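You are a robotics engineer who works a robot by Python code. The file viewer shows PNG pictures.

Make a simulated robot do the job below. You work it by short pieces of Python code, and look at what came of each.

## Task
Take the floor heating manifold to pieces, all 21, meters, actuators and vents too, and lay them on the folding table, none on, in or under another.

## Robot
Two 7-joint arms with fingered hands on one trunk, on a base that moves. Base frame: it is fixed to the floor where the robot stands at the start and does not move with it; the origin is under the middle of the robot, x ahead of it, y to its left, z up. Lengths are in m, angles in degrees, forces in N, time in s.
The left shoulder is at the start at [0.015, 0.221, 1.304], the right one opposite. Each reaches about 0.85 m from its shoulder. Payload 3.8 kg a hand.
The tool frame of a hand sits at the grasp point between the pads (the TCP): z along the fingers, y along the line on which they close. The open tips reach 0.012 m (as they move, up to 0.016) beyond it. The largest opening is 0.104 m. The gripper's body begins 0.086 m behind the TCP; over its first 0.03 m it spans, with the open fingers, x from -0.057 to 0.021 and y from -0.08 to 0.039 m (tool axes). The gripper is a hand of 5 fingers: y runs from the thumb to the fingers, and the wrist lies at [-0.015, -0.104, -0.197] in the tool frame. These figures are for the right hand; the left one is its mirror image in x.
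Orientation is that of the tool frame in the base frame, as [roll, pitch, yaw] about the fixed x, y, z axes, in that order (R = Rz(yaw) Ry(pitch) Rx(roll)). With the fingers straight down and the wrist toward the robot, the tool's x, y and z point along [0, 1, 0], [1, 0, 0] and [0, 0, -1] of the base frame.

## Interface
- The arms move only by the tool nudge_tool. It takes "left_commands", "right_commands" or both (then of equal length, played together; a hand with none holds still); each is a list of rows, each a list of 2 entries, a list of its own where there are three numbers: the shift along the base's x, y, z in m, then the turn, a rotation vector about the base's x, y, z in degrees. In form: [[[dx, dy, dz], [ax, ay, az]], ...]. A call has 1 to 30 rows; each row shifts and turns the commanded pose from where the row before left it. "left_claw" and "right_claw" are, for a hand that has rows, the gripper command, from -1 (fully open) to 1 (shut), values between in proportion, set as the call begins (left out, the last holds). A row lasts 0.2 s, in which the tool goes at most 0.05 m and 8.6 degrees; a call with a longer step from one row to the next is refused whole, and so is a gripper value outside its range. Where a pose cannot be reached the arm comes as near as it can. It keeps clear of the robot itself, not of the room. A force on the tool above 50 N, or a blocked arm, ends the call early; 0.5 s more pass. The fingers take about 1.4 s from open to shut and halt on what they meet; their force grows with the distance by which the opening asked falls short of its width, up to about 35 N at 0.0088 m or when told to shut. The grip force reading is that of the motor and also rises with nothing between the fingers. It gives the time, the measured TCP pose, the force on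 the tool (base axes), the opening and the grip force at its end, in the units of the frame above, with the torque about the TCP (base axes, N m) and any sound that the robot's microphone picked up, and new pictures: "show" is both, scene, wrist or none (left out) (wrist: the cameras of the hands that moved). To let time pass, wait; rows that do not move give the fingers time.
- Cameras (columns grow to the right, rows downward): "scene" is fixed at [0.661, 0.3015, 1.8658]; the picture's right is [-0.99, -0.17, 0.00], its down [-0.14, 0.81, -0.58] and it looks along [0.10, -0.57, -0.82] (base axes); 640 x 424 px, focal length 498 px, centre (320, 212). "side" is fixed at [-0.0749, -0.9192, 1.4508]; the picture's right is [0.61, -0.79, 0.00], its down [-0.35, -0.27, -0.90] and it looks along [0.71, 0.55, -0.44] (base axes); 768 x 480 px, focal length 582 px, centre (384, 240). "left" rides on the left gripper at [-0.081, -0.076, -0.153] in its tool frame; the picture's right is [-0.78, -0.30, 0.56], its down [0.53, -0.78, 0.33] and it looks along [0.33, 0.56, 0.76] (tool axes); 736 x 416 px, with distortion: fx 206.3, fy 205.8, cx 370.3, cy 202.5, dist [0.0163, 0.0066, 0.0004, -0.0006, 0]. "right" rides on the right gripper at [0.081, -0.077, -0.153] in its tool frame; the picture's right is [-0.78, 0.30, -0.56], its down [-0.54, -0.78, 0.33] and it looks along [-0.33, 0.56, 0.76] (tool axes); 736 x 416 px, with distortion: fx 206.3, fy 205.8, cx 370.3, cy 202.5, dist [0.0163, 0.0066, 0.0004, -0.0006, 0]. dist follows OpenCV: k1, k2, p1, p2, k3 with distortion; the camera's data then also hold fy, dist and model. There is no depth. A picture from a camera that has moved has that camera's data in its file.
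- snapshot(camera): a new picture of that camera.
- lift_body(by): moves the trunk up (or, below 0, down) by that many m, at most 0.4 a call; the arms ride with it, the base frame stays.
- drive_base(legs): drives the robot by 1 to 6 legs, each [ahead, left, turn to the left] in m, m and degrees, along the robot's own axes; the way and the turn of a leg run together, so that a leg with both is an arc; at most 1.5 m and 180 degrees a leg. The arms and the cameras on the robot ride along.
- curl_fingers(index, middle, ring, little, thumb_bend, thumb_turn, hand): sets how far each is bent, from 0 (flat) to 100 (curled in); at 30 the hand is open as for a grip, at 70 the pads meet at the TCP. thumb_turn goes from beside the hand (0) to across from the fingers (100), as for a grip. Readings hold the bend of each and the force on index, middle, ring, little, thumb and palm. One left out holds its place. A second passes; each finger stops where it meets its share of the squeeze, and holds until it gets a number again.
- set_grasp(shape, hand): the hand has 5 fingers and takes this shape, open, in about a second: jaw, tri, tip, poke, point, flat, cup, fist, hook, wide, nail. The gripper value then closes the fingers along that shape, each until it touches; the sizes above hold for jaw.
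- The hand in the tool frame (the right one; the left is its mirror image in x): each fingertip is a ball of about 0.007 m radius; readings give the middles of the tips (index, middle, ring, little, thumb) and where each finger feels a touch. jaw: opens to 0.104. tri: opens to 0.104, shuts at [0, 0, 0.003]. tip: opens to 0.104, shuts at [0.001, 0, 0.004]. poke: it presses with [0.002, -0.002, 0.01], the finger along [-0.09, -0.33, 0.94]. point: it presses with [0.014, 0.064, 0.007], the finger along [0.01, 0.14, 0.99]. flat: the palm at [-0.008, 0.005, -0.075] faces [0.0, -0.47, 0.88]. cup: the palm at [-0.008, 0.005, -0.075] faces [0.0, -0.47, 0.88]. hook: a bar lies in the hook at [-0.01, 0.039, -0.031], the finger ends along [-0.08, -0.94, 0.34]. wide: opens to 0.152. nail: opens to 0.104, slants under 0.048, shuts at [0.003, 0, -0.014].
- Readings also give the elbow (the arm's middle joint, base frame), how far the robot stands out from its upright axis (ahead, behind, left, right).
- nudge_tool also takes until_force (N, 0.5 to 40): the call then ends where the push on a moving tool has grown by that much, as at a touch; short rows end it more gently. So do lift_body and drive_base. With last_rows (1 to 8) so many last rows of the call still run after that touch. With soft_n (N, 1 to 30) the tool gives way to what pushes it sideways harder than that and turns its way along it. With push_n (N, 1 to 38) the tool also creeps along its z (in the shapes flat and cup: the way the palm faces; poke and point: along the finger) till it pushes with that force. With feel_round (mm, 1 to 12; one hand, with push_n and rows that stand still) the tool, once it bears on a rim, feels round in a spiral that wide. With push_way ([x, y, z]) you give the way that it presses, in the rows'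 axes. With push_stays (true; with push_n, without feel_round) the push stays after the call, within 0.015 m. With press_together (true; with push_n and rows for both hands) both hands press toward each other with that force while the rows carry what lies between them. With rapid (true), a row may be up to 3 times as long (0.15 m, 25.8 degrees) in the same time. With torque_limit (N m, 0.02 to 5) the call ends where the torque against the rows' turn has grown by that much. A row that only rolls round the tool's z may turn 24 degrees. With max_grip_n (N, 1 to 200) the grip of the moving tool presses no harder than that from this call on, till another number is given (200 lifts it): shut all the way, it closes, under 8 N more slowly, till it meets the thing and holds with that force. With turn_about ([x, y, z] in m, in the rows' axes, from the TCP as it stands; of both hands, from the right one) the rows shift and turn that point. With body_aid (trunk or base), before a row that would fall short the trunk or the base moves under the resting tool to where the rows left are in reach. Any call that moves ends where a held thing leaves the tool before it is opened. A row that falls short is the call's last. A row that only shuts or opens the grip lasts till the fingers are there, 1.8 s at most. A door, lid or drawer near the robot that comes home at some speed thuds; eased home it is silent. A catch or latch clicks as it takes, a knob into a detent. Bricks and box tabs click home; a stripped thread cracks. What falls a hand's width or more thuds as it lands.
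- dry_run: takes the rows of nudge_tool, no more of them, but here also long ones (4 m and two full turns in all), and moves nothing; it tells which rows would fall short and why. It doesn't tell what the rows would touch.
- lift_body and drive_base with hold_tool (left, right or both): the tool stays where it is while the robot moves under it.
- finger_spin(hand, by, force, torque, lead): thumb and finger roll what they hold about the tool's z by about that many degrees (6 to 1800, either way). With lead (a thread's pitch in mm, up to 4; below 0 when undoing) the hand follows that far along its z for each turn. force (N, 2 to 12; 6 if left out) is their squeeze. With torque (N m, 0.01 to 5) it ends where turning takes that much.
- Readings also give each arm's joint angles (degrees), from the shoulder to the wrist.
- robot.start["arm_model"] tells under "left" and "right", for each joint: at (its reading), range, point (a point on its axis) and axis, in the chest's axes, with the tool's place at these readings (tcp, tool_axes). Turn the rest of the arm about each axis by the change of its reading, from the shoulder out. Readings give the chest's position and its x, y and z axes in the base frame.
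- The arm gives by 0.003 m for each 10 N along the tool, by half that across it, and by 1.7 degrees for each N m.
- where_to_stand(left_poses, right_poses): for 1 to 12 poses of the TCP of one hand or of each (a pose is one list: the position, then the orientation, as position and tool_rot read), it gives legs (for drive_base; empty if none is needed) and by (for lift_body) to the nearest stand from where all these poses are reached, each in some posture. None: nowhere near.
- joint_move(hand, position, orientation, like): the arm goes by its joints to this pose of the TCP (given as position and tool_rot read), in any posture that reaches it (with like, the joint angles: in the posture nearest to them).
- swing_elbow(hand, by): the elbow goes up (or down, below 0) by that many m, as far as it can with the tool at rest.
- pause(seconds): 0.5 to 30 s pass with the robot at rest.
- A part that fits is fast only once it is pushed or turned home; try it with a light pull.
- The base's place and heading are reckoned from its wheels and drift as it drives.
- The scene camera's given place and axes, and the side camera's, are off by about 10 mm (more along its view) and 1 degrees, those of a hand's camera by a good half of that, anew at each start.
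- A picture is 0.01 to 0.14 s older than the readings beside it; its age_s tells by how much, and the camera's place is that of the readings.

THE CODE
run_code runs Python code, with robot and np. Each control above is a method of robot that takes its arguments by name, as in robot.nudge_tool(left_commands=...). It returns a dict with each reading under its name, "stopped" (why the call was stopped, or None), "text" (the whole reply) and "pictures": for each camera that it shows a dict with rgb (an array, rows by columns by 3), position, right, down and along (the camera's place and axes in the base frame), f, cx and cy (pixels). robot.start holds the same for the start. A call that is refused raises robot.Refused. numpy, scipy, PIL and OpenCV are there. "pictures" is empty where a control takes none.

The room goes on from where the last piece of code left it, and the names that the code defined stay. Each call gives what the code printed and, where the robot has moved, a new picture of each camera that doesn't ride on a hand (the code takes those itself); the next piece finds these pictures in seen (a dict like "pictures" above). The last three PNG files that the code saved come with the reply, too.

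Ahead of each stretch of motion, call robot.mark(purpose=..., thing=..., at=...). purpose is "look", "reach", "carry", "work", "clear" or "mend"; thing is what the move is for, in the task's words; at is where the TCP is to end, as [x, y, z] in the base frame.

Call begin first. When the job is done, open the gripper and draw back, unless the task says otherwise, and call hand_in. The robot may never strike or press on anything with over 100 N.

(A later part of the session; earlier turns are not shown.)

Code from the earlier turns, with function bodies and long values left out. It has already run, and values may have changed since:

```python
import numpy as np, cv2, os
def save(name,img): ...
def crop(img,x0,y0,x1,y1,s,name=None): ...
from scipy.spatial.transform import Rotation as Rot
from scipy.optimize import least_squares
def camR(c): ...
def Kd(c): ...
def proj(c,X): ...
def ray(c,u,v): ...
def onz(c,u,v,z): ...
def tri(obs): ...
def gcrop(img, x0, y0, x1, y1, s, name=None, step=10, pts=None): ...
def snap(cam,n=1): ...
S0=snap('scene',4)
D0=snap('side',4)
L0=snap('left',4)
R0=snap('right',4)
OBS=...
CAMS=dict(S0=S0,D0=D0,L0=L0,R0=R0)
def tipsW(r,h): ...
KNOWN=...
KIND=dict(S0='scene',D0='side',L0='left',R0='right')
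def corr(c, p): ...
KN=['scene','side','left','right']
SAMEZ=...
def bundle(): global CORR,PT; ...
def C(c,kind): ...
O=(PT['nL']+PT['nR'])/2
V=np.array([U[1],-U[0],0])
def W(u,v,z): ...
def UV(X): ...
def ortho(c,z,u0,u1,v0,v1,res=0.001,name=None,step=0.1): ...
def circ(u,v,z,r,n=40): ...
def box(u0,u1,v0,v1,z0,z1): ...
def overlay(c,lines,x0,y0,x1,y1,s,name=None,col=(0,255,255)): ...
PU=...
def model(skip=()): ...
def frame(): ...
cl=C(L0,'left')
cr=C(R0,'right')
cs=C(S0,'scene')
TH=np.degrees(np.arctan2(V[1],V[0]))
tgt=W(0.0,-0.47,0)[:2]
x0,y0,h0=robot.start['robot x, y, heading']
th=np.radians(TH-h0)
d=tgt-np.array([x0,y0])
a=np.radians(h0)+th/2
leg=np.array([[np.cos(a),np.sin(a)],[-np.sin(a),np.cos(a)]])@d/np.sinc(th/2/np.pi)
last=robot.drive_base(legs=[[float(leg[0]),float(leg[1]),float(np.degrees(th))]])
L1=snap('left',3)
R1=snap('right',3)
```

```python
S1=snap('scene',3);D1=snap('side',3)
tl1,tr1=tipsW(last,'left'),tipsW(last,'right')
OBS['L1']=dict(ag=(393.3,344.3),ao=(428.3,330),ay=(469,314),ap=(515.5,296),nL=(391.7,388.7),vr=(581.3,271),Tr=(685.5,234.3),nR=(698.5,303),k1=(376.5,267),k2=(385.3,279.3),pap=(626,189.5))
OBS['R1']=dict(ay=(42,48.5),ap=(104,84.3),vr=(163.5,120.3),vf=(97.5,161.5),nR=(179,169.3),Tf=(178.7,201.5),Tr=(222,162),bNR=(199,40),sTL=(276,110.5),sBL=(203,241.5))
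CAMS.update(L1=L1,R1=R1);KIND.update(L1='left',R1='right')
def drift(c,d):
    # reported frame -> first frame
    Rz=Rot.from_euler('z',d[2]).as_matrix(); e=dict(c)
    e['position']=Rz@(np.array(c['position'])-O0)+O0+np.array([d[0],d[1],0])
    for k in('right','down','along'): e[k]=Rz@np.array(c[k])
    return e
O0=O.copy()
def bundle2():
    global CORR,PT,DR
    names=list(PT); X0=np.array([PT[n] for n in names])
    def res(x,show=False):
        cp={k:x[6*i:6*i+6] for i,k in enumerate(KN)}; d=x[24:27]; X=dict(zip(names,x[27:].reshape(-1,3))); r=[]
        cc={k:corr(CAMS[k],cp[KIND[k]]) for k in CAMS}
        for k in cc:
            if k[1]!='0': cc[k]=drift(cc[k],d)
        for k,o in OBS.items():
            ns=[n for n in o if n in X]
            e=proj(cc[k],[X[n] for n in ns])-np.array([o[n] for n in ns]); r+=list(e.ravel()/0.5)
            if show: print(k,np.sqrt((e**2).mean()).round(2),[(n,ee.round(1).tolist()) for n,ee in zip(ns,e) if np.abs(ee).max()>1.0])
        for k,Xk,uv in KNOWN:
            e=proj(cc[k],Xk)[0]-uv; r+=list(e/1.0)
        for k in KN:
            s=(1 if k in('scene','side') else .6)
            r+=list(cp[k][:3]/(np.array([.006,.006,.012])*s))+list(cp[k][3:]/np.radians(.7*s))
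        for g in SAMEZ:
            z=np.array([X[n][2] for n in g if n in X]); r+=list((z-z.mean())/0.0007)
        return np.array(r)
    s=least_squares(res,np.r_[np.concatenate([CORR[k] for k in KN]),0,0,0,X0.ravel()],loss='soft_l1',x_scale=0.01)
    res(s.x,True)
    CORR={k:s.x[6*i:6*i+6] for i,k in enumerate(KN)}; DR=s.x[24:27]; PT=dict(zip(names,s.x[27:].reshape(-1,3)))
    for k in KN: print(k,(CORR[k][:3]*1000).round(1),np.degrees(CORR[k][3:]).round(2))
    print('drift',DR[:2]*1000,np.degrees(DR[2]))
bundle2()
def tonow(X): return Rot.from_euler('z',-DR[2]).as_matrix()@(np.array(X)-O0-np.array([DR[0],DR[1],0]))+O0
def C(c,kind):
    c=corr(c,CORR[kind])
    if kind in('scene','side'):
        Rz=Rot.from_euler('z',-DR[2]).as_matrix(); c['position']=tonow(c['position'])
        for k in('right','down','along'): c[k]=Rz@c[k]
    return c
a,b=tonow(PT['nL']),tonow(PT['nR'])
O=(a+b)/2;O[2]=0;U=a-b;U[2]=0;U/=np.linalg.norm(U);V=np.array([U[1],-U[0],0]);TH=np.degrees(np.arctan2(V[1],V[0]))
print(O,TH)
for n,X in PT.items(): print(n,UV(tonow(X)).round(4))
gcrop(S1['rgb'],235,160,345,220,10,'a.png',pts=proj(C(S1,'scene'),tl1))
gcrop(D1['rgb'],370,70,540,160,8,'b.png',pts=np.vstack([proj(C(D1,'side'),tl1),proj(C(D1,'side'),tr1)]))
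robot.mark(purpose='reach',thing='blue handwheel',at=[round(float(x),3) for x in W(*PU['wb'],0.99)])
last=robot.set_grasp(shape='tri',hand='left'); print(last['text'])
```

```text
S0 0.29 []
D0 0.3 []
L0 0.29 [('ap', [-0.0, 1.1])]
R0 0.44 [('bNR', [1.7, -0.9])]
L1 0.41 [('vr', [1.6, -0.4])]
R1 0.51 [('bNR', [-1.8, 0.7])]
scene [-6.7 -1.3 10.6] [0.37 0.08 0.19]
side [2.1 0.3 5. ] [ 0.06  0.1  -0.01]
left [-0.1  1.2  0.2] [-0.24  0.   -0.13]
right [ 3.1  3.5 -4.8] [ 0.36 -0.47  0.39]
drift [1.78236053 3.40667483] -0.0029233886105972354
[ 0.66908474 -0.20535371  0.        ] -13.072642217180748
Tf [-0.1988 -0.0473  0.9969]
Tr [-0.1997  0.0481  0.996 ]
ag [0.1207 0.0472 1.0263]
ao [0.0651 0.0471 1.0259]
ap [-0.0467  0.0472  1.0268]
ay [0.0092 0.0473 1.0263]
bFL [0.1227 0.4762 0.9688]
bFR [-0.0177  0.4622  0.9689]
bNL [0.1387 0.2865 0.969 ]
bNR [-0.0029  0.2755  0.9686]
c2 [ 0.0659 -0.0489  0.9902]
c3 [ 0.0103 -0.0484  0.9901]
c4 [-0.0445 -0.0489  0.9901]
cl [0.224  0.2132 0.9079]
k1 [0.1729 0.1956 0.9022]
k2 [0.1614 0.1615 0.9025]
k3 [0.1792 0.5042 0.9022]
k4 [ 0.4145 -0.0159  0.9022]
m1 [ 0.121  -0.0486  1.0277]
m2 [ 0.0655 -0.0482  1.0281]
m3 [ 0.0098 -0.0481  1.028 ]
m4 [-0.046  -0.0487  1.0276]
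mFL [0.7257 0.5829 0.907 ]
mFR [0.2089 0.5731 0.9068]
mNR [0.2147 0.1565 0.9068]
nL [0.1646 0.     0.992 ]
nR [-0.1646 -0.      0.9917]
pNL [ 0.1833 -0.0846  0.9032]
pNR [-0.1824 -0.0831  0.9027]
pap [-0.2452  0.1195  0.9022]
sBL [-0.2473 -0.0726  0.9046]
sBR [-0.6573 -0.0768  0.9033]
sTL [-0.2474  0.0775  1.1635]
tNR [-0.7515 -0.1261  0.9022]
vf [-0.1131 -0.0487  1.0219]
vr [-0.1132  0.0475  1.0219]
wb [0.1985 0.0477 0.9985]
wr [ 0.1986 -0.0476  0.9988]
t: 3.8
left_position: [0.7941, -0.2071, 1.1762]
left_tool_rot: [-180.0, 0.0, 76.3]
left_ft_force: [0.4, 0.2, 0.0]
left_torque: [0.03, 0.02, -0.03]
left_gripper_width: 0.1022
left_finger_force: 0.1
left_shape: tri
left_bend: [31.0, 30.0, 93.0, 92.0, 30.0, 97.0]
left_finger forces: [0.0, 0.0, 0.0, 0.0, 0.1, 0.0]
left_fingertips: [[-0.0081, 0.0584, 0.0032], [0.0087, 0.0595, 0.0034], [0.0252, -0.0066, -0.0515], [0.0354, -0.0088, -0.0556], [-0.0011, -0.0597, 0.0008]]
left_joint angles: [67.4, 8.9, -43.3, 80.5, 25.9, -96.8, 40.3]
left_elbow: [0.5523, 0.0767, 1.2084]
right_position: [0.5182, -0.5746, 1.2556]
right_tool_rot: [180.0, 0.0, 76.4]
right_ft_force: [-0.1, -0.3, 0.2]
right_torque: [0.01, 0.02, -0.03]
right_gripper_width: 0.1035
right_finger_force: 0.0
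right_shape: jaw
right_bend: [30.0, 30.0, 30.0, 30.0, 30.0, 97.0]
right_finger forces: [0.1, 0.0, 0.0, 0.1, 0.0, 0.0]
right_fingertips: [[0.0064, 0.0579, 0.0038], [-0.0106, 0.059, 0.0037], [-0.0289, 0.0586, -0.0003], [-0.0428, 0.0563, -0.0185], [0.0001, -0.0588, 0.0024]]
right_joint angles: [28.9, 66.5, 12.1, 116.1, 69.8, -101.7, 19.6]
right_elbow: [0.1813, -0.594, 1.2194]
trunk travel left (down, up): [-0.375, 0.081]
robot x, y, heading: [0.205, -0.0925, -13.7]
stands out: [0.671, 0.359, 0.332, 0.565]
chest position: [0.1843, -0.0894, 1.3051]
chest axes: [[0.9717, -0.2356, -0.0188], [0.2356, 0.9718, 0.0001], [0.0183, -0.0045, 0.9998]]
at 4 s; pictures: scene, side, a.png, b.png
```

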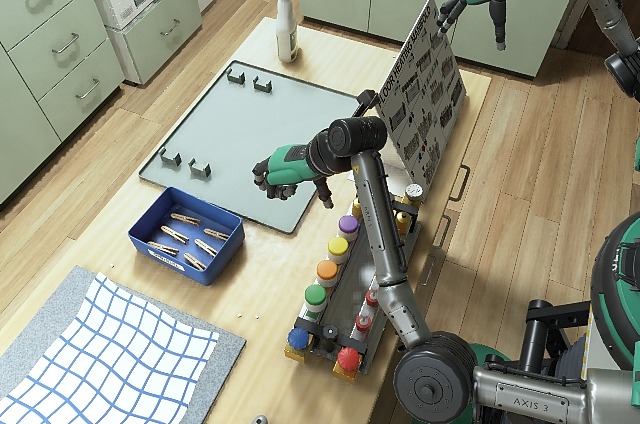

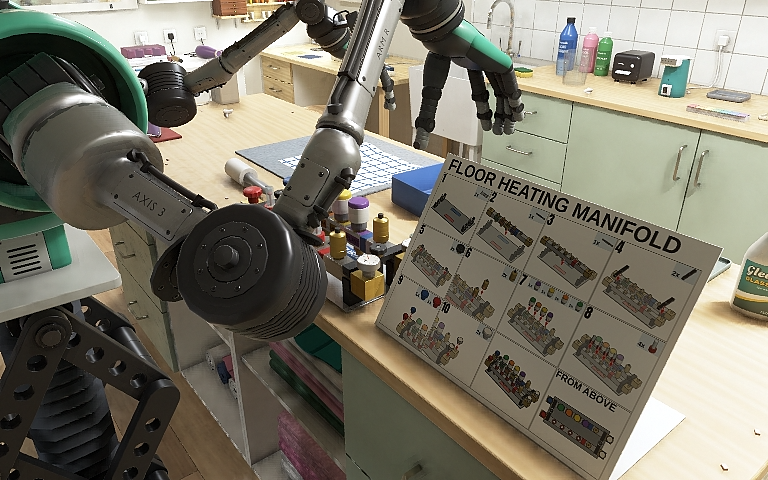

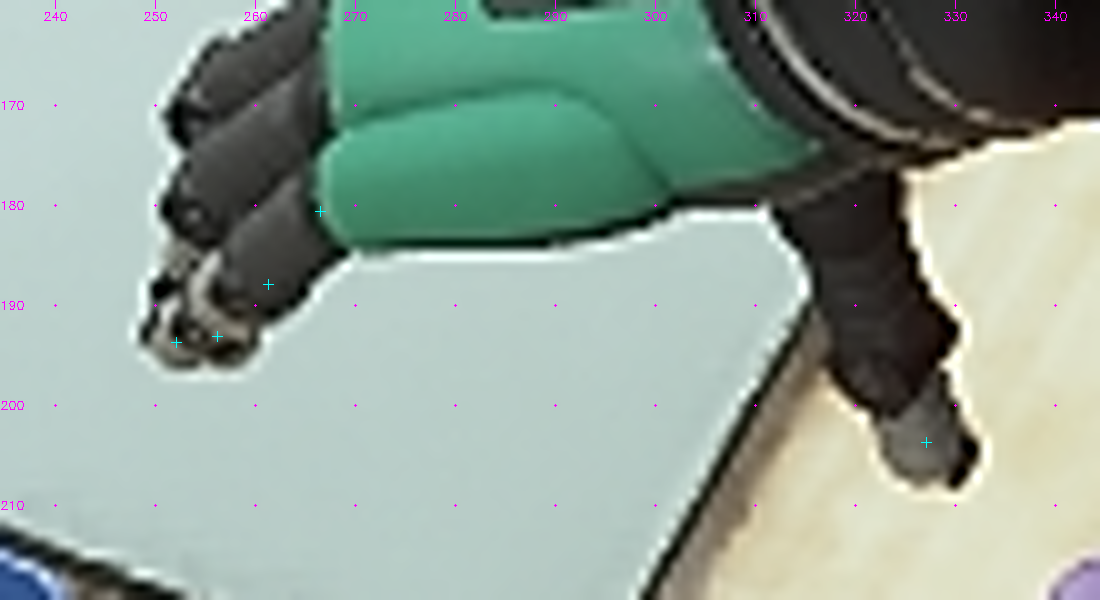

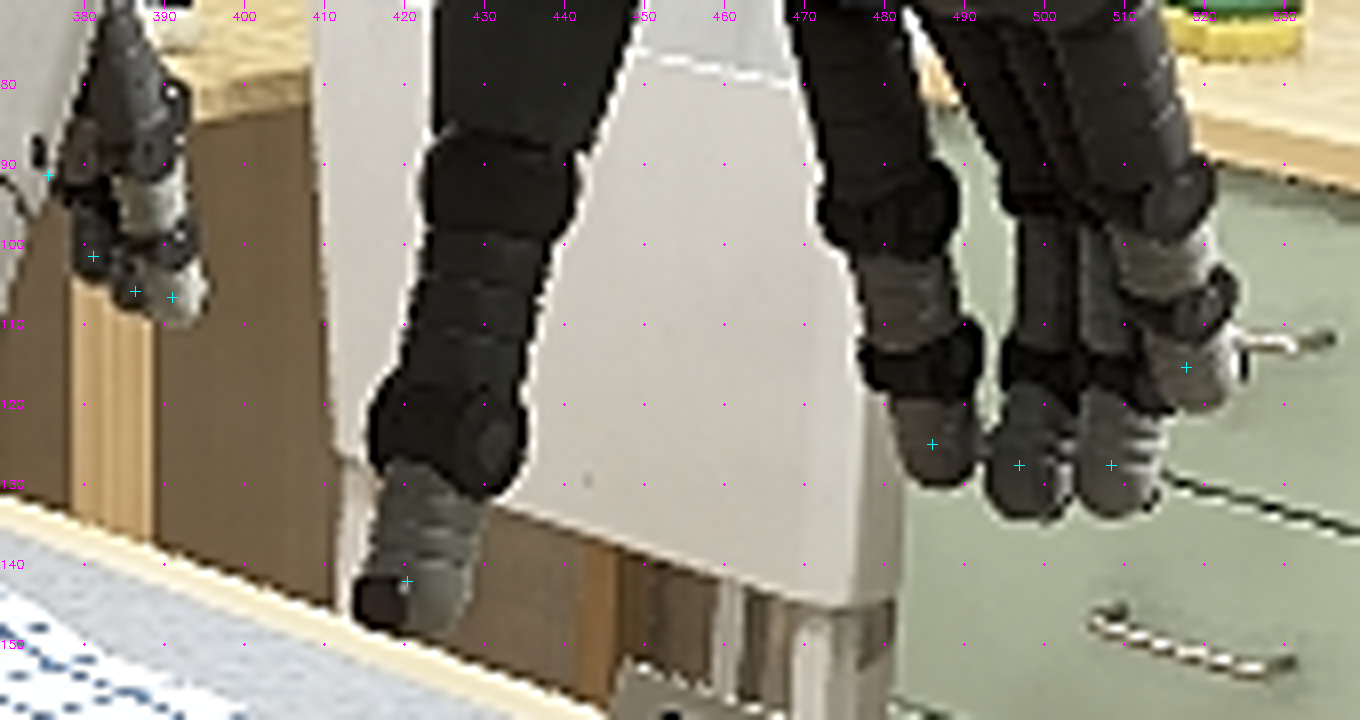

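```python
ZT=0.902
PU.update(Tf=(-0.199,-0.0475),Tr=(-0.199,0.0477),vf=(-0.1131,-0.0483),vr=(-0.1131,0.0475),m1=(0.1208,-0.0482),m2=(0.0653,-0.0482),m3=(0.0096,-0.0482),m4=(-0.046,-0.0483),ag=(0.1207,0.0473),ao=(0.0651,0.0473),ay=(0.0093,0.0473),ap=(-0.0465,0.0473))
def RT(yaw=0,pitch=0,roll=0):
    # tool down, y along V; yaw about z, pitch about U, roll about V
    B=Rot.from_matrix(np.array([U,V,[0,0,-1.]]).T)
    return Rot.from_rotvec([0,0,np.radians(yaw)])*Rot.from_rotvec(np.radians(roll)*V)*Rot.from_rotvec(np.radians(pitch)*U)*B
def pose(h='left',r=None):
    r=r or last
    return np.array(r[h+'_position'],float),Rot.from_euler('xyz',r[h+'_tool_rot'],degrees=True)
def claw(w): return float(np.clip(1-2*w/0.104,-1,1))
def plan(p0,R0,wps,R1=None,vmax=0.045,v0=0.015,v1=0.008,acc=0.012,blend=0.03,rspan=(0,1)):
    P=[np.array(p0)]+[np.array(w,float) for w in wps]; pts=[P[0]]
    for i in range(1,len(P)-1):
        a,b,c=P[i-1],P[i],P[i+1]; la,lc=np.linalg.norm(b-a),np.linalg.norm(c-b)
        if la<1e-6 or lc<1e-6: continue
        s=b+(a-b)/la*min(blend,la*.5); e=b+(c-b)/lc*min(blend,lc*.5)
        for t in np.linspace(0,1,12): pts.append((1-t)**2*s+2*t*(1-t)*b+t*t*e)
    pts.append(P[-1]); pts=np.array(pts); S=np.r_[0,np.cumsum(np.linalg.norm(np.diff(pts,axis=0),axis=1))]; Lt=S[-1]
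    rv=((R1*R0.inv()).as_rotvec() if R1 is not None else np.zeros(3)); ang=np.degrees(np.linalg.norm(rv))
    ss=np.linspace(0,Lt,400)
    v=np.minimum(vmax,np.minimum(np.sqrt(v0**2+2*acc*ss),np.sqrt(v1**2+2*acc*(Lt-ss))))
    f=np.clip((ss/max(Lt,1e-9)-rspan[0])/(rspan[1]-rspan[0]),0,1)
    dt=np.maximum(np.diff(ss)/v[1:],np.diff(f)*ang/8.0); T=np.r_[0,np.cumsum(dt)]
    n=max(1,int(np.ceil(T[-1]))); tt=np.linspace(0,T[-1],n+1)
    sk=np.interp(tt,T,ss); fk=np.interp(tt,T,f)
    Q=np.stack([np.interp(sk,S,pts[:,i]) for i in range(3)],1)
    return [[[float(x) for x in Q[i+1]-Q[i]],[float(x) for x in np.degrees(rv)*(fk[i+1]-fk[i])]] for i in range(n)]
def brief(r,h='left'):
    p,Rr=pose(h,r); F=np.array(r[h+'_ft_force'])
    print('t',r['t'],'stop',r['stopped'],'uvz',UV(p).round(4),'rot',np.degrees((Rr*RT().inv()).as_rotvec()).round(1),'F',np.array([F@U,F@V,F[2]]).round(1),'T',r[h+'_torque'],'w',r[h+'_gripper_width'],'g',r[h+'_finger_force'],r[h+'_finger forces'])
    std={'stopped','text','pictures','t','trunk travel left (down, up)','robot x, y, heading','stands out','chest position','chest axes'}
    for k in r:
        if k not in std and not any(k==hh+'_'+s for hh in('left','right') for s in('position','tool_rot','ft_force','torque','gripper_width','finger_force','shape','bend','finger forces','fingertips','joint angles','elbow')): print('   ',k,r[k])
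def nudge(rows,h='left',c=None,**kw):
    global last
    a={h+'_commands':rows}
    if c is not None: a[h+'_claw']=c
    last=robot.nudge_tool(**a,**kw); brief(last,h); return last
def go(wps,R1=None,w=None,h='left',kw={},check=True,**pk):
    p0,R0=pose(h); rows=plan(p0,R0,wps,R1,**pk)
    if check:
        t=robot.dry_run(**{h+'_commands':rows})['text']
        if 'fall short' in t: print(t); raise RuntimeError('short')
    return nudge(rows,h,None if w is None else claw(w),**kw)
def mark(p,t,X): robot.mark(purpose=p,thing=t,at=[round(float(x),3) for x in X])
Z0=[[0,0,0],[0,0,0]]
def look(name='a.png',skip=(),s=5,half=(130,100),extra=[],mod=True):
    global LC
    LC=C(snap('left',2),'left'); p,_=pose(); q=proj(LC,p-[0,0,0.02])[0]
    overlay(LC,((model(skip)+frame()) if mod else [])+extra,q[0]-half[0]*.7,q[1]-half[1],q[0]+half[0]*1.3,q[1]+half[1],s,name)
mark('reach','blue handwheel',W(*PU['wb'],0.995))
go([W(*PU['wb'],1.11),W(*PU['wb'],1.035)],RT(),w=0.058,blend=0.05)
print(last['text'])
look()
```

```text
t 6.0 stop None uvz [0.1983 0.0475 1.0329] rot [-0.3  0.1  0.1] F [-0.4  0.5 -0.8] T [-0.01, 0.02, -0.02] w 0.058 g 0.0 [0.1, 0.1, 0.1, 0.0, 0.0, 0.0]
    left joints allow a turn about the tool's z of [190.0, -50.0]
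t: 6.0
left_position: [0.7602, -0.0229, 1.0329]
left_tool_rot: [-180.0, 0.3, 77.0]
left_ft_force: [0.4, -0.5, -0.8]
left_torque: [-0.01, 0.02, -0.02]
left_gripper_width: 0.058
left_finger_force: 0.0
left_shape: tri
left_bend: [48.0, 48.0, 95.0, 96.0, 48.0, 100.0]
left_finger forces: [0.1, 0.1, 0.1, 0.0, 0.0, 0.0]
left_fingertips: [[-0.0083, 0.0358, 0.0032], [0.0089, 0.0364, 0.004], [0.0246, -0.0075, -0.0548], [0.0357, -0.008, -0.0622], [-0.0002, -0.0374, 0.0028]]
left_joint angles: [35.7, 42.0, -34.4, 109.8, 32.2, -82.4, 39.4]
left_elbow: [0.4645, 0.2617, 1.1273]
right_position: [0.5183, -0.5745, 1.2557]
right_tool_rot: [180.0, 0.0, 76.4]
right_ft_force: [0.7, 1.3, -0.6]
right_torque: [-0.02, 0.02, -0.02]
right_gripper_width: 0.1035
right_finger_force: 0.1
right_shape: jaw
right_bend: [30.0, 30.0, 30.0, 30.0, 30.0, 97.0]
right_finger forces: [0.0, 0.1, 0.0, 0.0, 0.0, 0.1]
right_fingertips: [[0.0064, 0.0579, 0.0038], [-0.0106, 0.059, 0.0037], [-0.0289, 0.0586, -0.0003], [-0.0428, 0.0563, -0.0185], [0.0001, -0.0588, 0.0024]]
right_joint angles: [29.1, 66.6, 12.0, 116.1, 69.9, -101.8, 19.6]
right_elbow: [0.1836, -0.5964, 1.2241]
left joints allow a turn about the tool's z of: [190.0, -50.0]
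trunk travel left (down, up): [-0.375, 0.081]
robot x, y, heading: [0.205, -0.0925, -13.7]
stands out: [0.587, 0.359, 0.484, 0.565]
chest position: [0.186, -0.0889, 1.3039]
chest axes: [[0.9717, -0.2355, -0.0193], [0.2356, 0.9719, 0.0], [0.0188, -0.0045, 0.9998]]
at 6 s; pictures: scene, side, a.png
```

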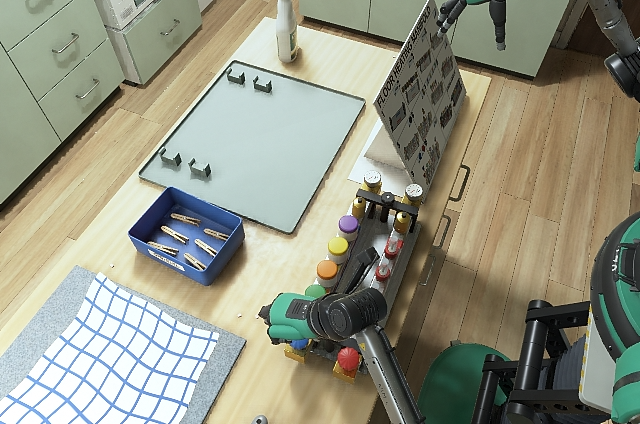

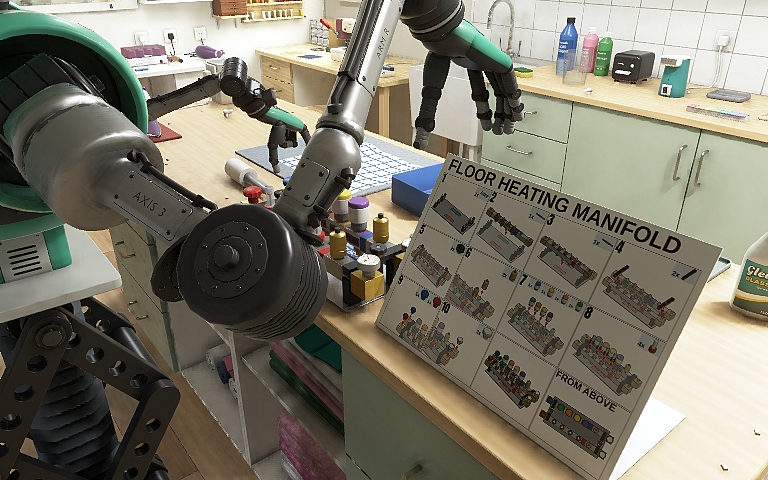

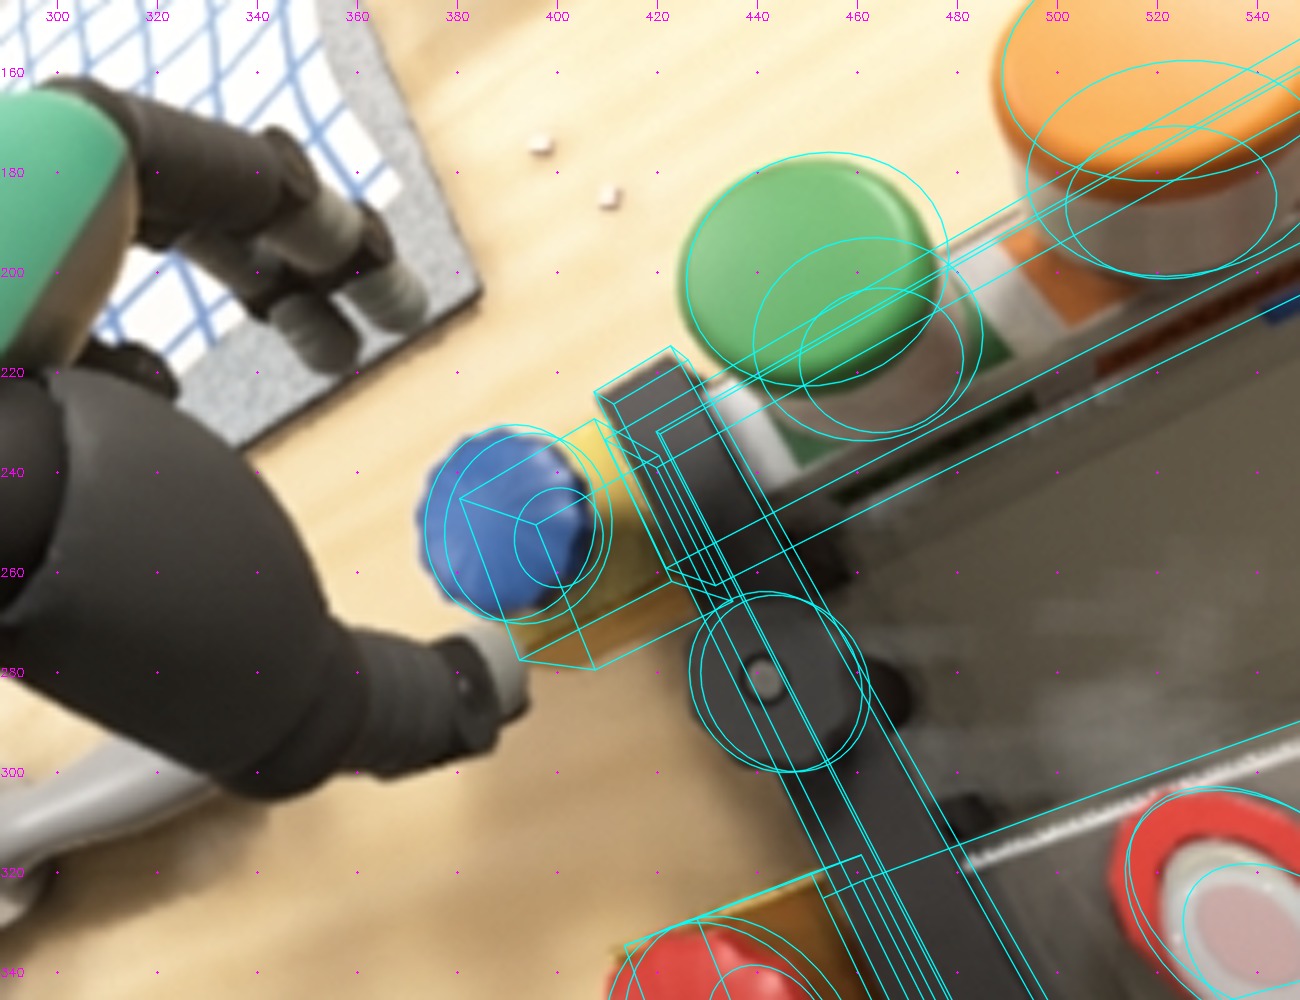

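```python
O=O+0.001*U
mark('reach','blue handwheel',W(*PU['wb'],0.9935))
go([W(*PU['wb'],0.9935)],RT(),vmax=0.02)
nudge([Z0],c=1,max_grip_n=18)
print(last['left_fingertips'],[ (k,v) for k,v in last.items() if 'touch' in k])
mark('work','blue handwheel',W(*PU['wb'],1.01))
nudge([[[0,0,0.002],[0,0,0]]]*7,until_force=7)
look()
```

```text
t 6.9 stop None uvz [0.1986 0.0479 0.9934] rot [ 0.6 -0.1 -0.1] F [ 0.2  0.8 -0.1] T [-0.01, 0.0, 0.0] w 0.058 g 0.1 [0.1, 0.0, 0.1, 0.1, 0.0, 0.1]
    left joints allow a turn about the tool's z of [190.0, -60.0]
t 8.8 stop None uvz [0.1982 0.0475 0.9931] rot [ 0.5 -0.2 -0.1] F [-0.9 -1.3 -0.1] T [-0.02, 0.0, 0.04] w 0.0292 g 17.8 [8.8, 8.0, 0.0, 0.0, 17.9, 0.0]
    left_mean force [-0.28, -0.21, -0.07]
    left_touch [[-0.0062, 0.0151, 0.0051], [0.0078, 0.0174, 0.0025], None, None, [-0.0001, -0.0198, 0.0031]]
    right_mean force [-0.17, 0.14, 0.13]
    left joints allow a turn about the tool's z of [190.0, -60.0]
[[-0.0091, 0.0193, 0.0041], [0.0085, 0.0213, 0.0029], [0.0233, -0.0065, -0.0611], [0.0358, -0.0076, -0.0657], [-0.0004, -0.0249, 0.0024]] [('left_touch', [[-0.0062, 0.0151, 0.0051], [0.0078, 0.0174, 0.0025], None, None, [-0.0001, -0.0198, 0.0031]])]
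t 10.1 stop stopped in row 4 (left hand): the force on the tool changed by as much as was asked; the commanded pose now lies on the row's line, as far along as the tool got uvz [0.1977 0.0476 0.9952] rot [ 0.5 -0.2 -0.1] F [ 0.3 -0.2  0.3] T [0.0, 0.03, 0.01] w 0.0279 g 17.8 [9.1, 8.7, 0.0, 0.0, 17.2, 0.1]
    left_touch [[-0.0063, 0.0152, 0.0047], [0.0081, 0.0153, 0.0037], None, None, [0.0, -0.0208, 0.0028]]
    left joints allow a turn about the tool's z of [190.0, -60.0]
    heard pop
    stopped in row 4 (left hand) the force on the tool changed by as much as was asked; the commanded pose now lies on the row's line, as far along as the tool got
at 10 s; pictures: scene, side, a.png
```

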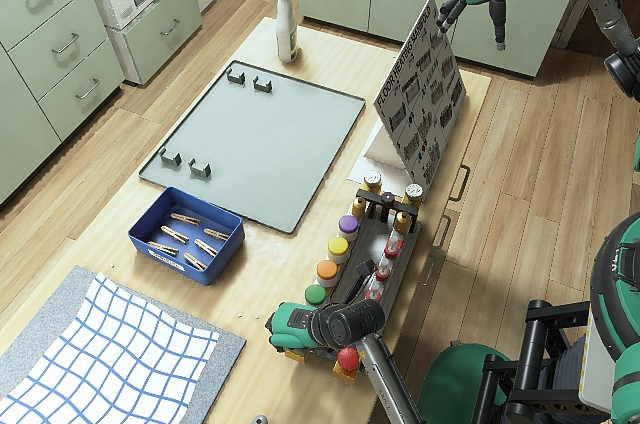

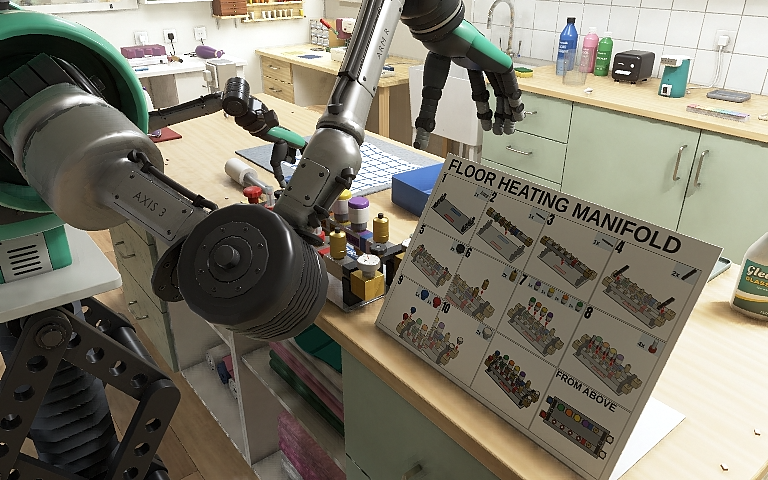

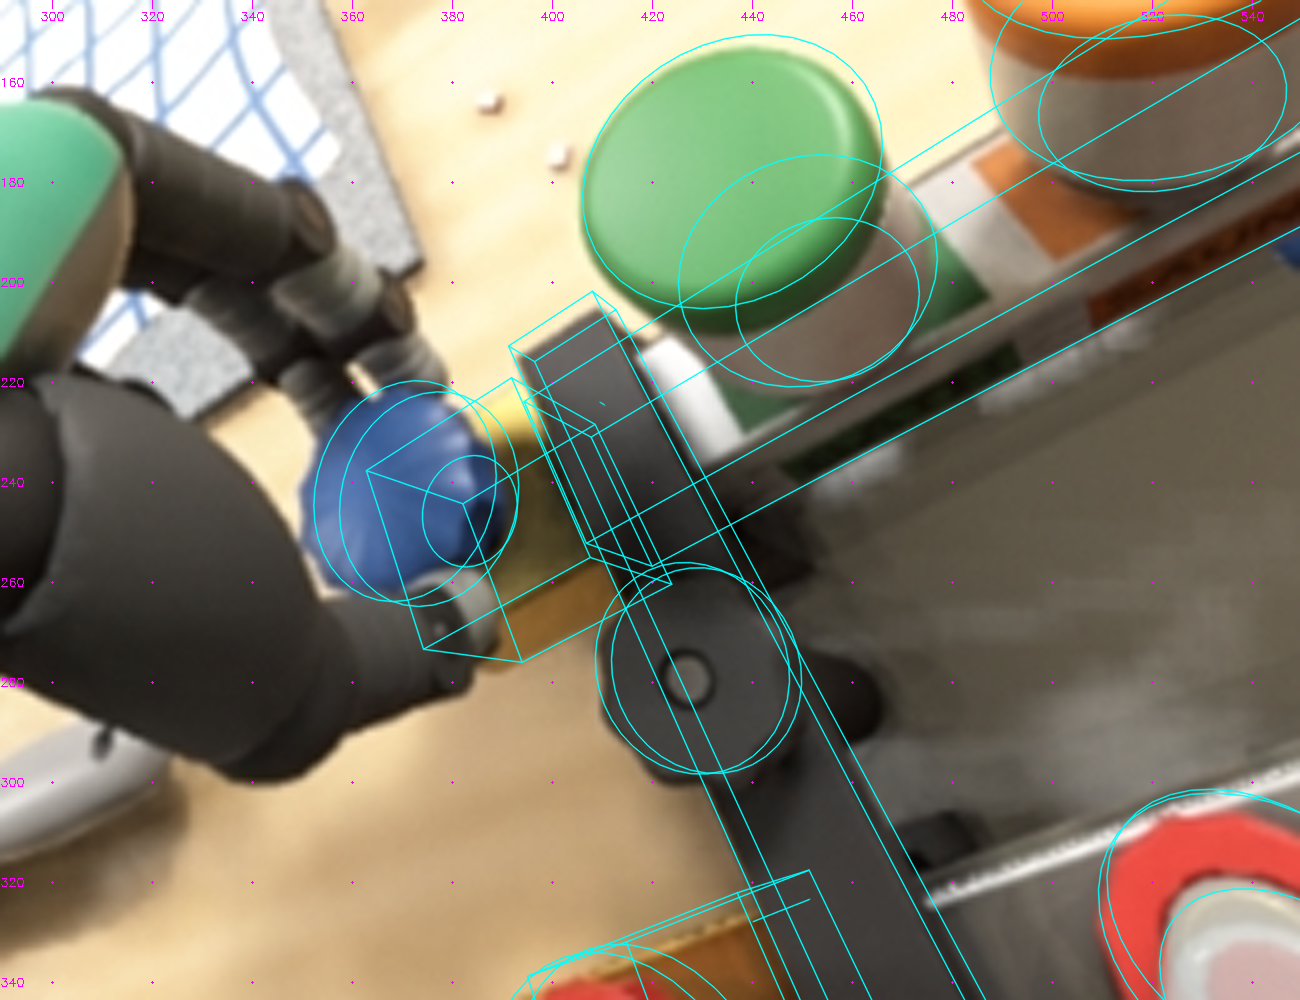

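```python
def reach(pts,h='left'):
    p,Rr=pose(h); rows=[]
    for X,R1 in pts:
        rows.append([[float(x) for x in X-p],[float(x) for x in np.degrees((R1*Rr.inv()).as_rotvec())]]); p,Rr=X,R1
    return robot.dry_run(**{h+'_commands':rows})['text'].split('\n')[0]
for nm,(u,v,z,yaw) in dict(m1=(0.135,0.2,0.915,0),m3=(0.05,0.2,0.915,0),m4=(0.005,0.2,0.915,0),m4b=(0.005,0.2,0.915,-15),m4c=(0.005,0.21,0.915,-15),T=(-0.175,0.135,0.922,-30),T2=(-0.125,0.135,0.922,-30),Tr=(-0.199,0.048,0.995,-20),Tf=(-0.199,-0.048,0.995,-20),cR=(-0.164,0,0.975,-90),cL=(0.164,0,0.975,-90),bar=(0.63,0.0,0.94,0),bar2=(0.68,0.0,0.94,0),cl=(0.32,-0.065,0.912,0)).items():
    print(nm,reach([(W(u,v,1.06),RT(yaw)),(W(u,v,z),RT(yaw))]))
LC=C(snap('left',2),'left')
ortho(C(L1,'left'),ZT+0.02,0.15,0.9,-0.2,0.3,res=0.0007,name='a.png',step=0.05)
```

```text
m1 every row is in reach
m3 every row is in reach
m4 every row is in reach
m4b every row is in reach
m4c left hand would fall short: row 2 (row 2: the arm is stretched; short by 0.006 m and 0.0 degrees; the last pose is in reach with the trunk moved by -0.15 m; with body_aid the robot looks for a place from which the rows are in reach)
T left hand would fall short: row 2 (row 2: joint 2 at its end (1 is at the shoulder); short by 0.042 m and 0.0 degrees; the last pose is in reach with the trunk moved by -0.15 m; with body_aid the robot looks for a place from which the rows are in reach)
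T2 every row is in reach
Tr every row is in reach
Tf every row is in reach
cR every row is in reach
cL every row is in reach
bar every row is in reach
bar2 every row is in reach
cl every row is in reach
at 10 s; pictures: scene, side, a.png
```

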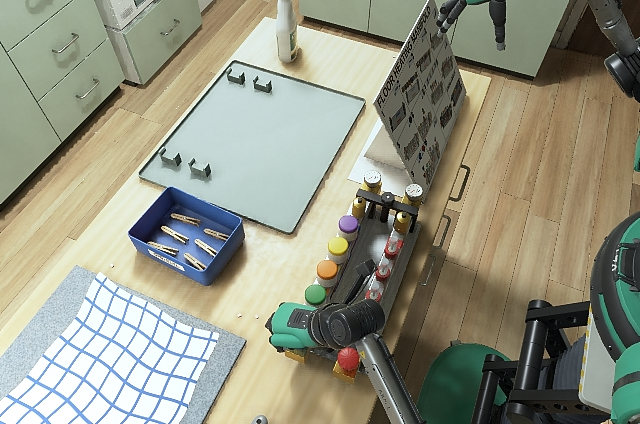

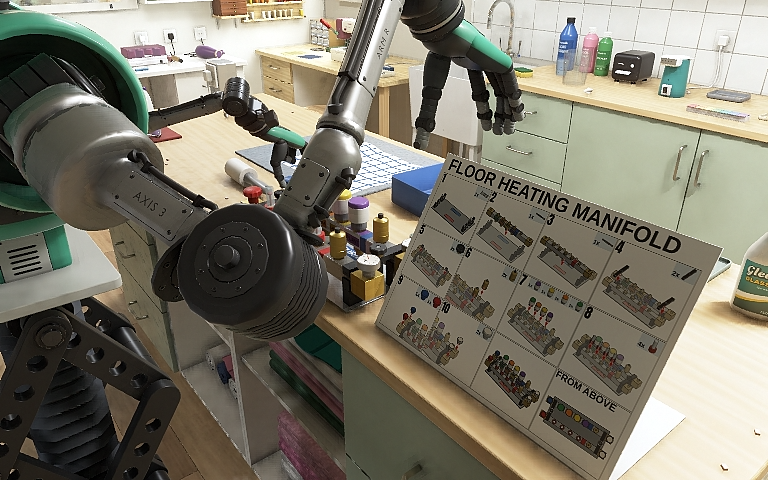

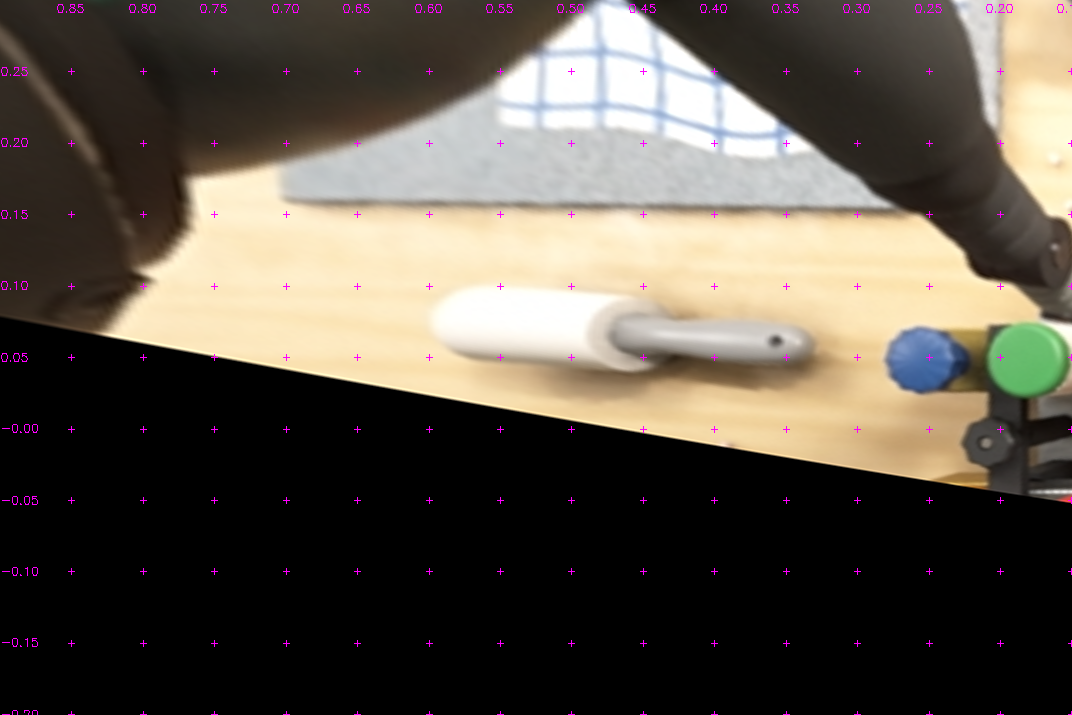

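```python
PL=dict(wb=(0.265,0.115),wr=(0.32,0.115))
p,_=pose()
mark('carry','blue handwheel',W(*PL['wb'],0.924))
go([p+[0,0,0.045],W(*PL['wb'],1.04),W(*PL['wb'],0.95)],RT(),v0=0.008,blend=0.025)
print(last['left_touch'])
look(skip=('wb',),mod=False)
S=snap('scene',2); gcrop(S['rgb'],220,290,380,424,8,'b.png')
D=snap('side',2); gcrop(D['rgb'],220,110,340,230,8,'c.png')
```

```text
t 12.3 stop None uvz [0.265  0.1162 0.9513] rot [-0.1  0.3 -0.1] F [-0.6  1.4 -0.9] T [0.06, 0.0, -0.01] w 0.0276 g 18.3 [8.3, 9.2, 0.1, 0.0, 16.8, 0.0]
    left_touch [[-0.0063, 0.0153, 0.0035], [0.0078, 0.0154, 0.0042], None, None, [0.0012, -0.0194, 0.0029]]
    left joints allow a turn about the tool's z of [80.0, -110.0]
[[-0.0063, 0.0153, 0.0035], [0.0078, 0.0154, 0.0042], None, None, [0.0012, -0.0194, 0.0029]]
at 12 s; pictures: scene, side, a.png, b.png, c.png
```

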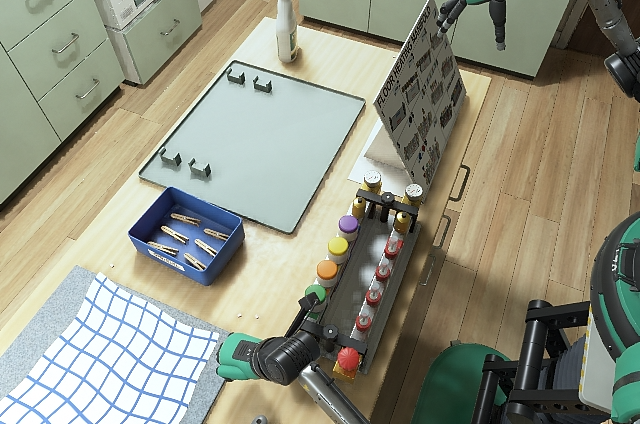

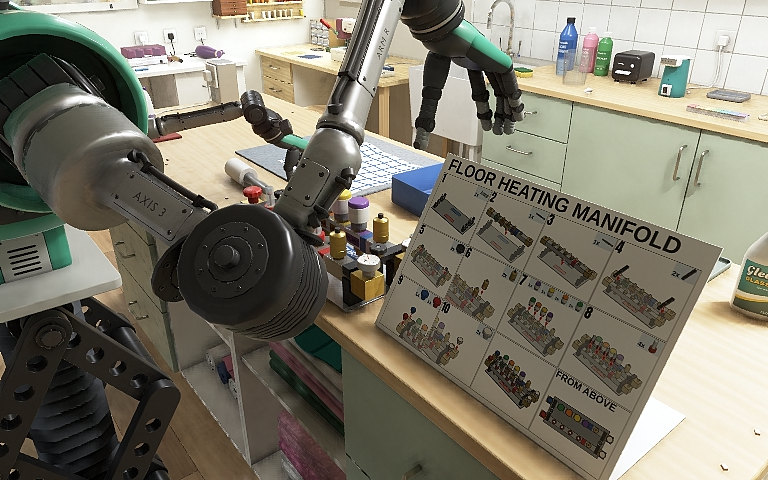

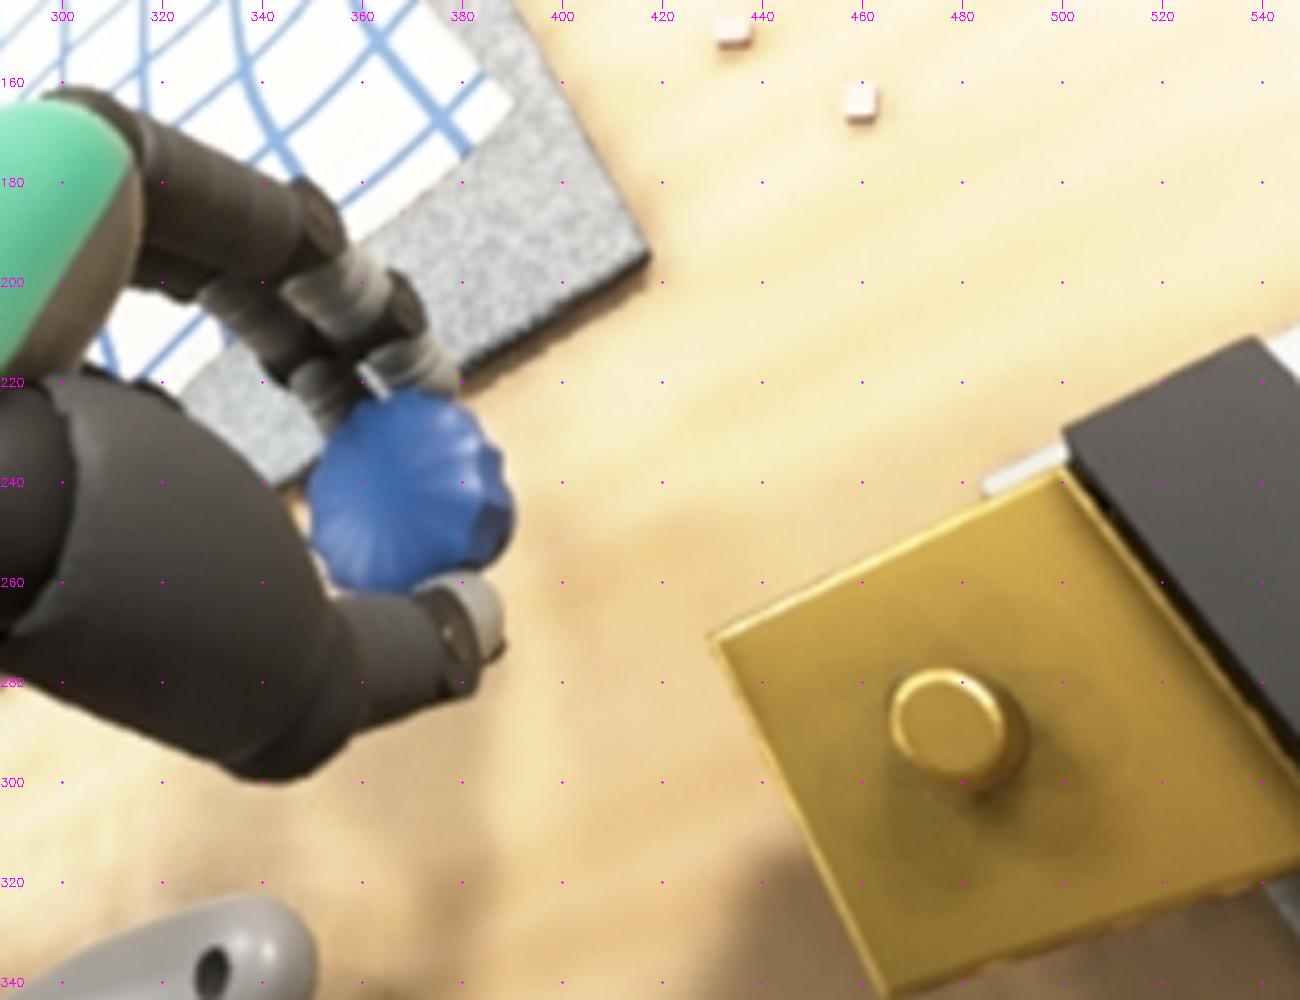

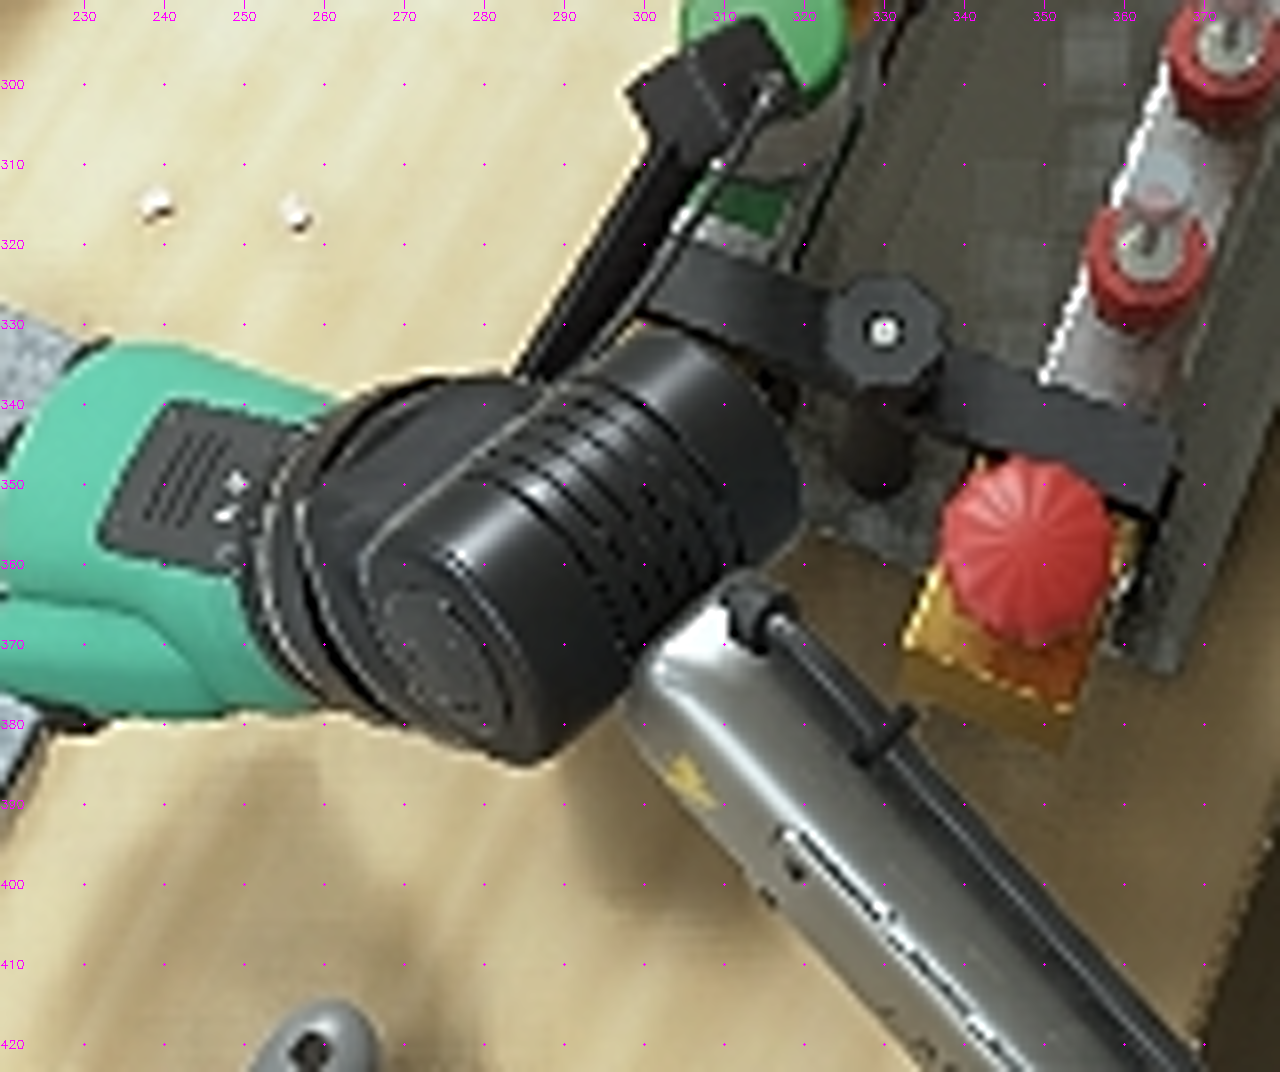

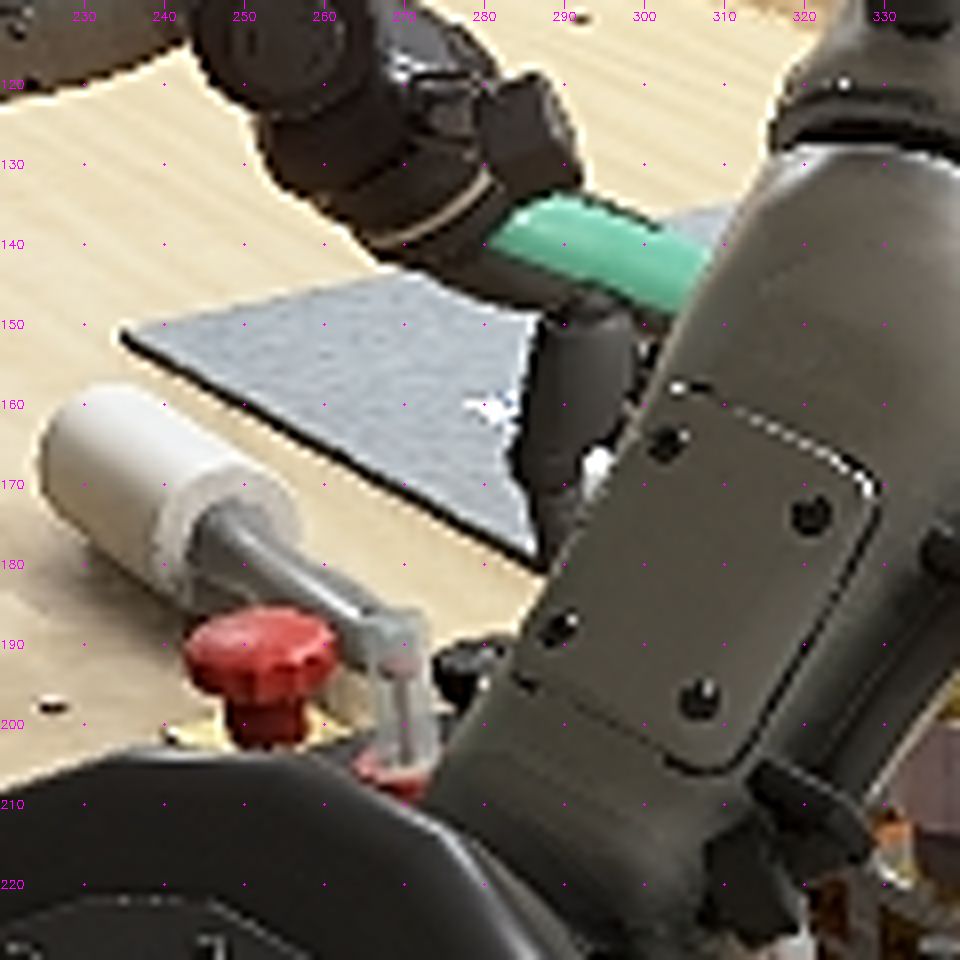

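```python
def down(zexp,f=2.5,over=0.006,h='left'):
    p,_=pose(h); d=p[2]-(zexp-over); n=int(np.ceil(d/0.004))
    return nudge([[[0,0,float(-d/n)],[0,0,0]]]*n,h,until_force=f)
down(0.925)
print(last['left_touch'])
look(mod=False)
```

```text
t 14.6 stop stopped in row 9 (left hand): the force on the tool changed by as much as was asked; the commanded pose now lies on the row's line, as far along as the tool got uvz [0.2652 0.1169 0.9222] rot [-0.1  0.2 -0.1] F [-0.3 -0.5  0.3] T [0.03, 0.0, -0.01] w 0.0279 g 18.3 [8.9, 9.5, 0.1, 0.0, 17.5, 0.0]
    left_touch [[-0.0063, 0.0154, 0.0041], [0.0089, 0.016, 0.0037], None, None, [0.0007, -0.0213, 0.0031]]
    left joints allow a turn about the tool's z of [80.0, -100.0]
    stopped in row 9 (left hand) the force on the tool changed by as much as was asked; the commanded pose now lies on the row's line, as far along as the tool got
[[-0.0063, 0.0154, 0.0041], [0.0089, 0.016, 0.0037], None, None, [0.0007, -0.0213, 0.0031]]
at 15 s; pictures: scene, side, a.png
```

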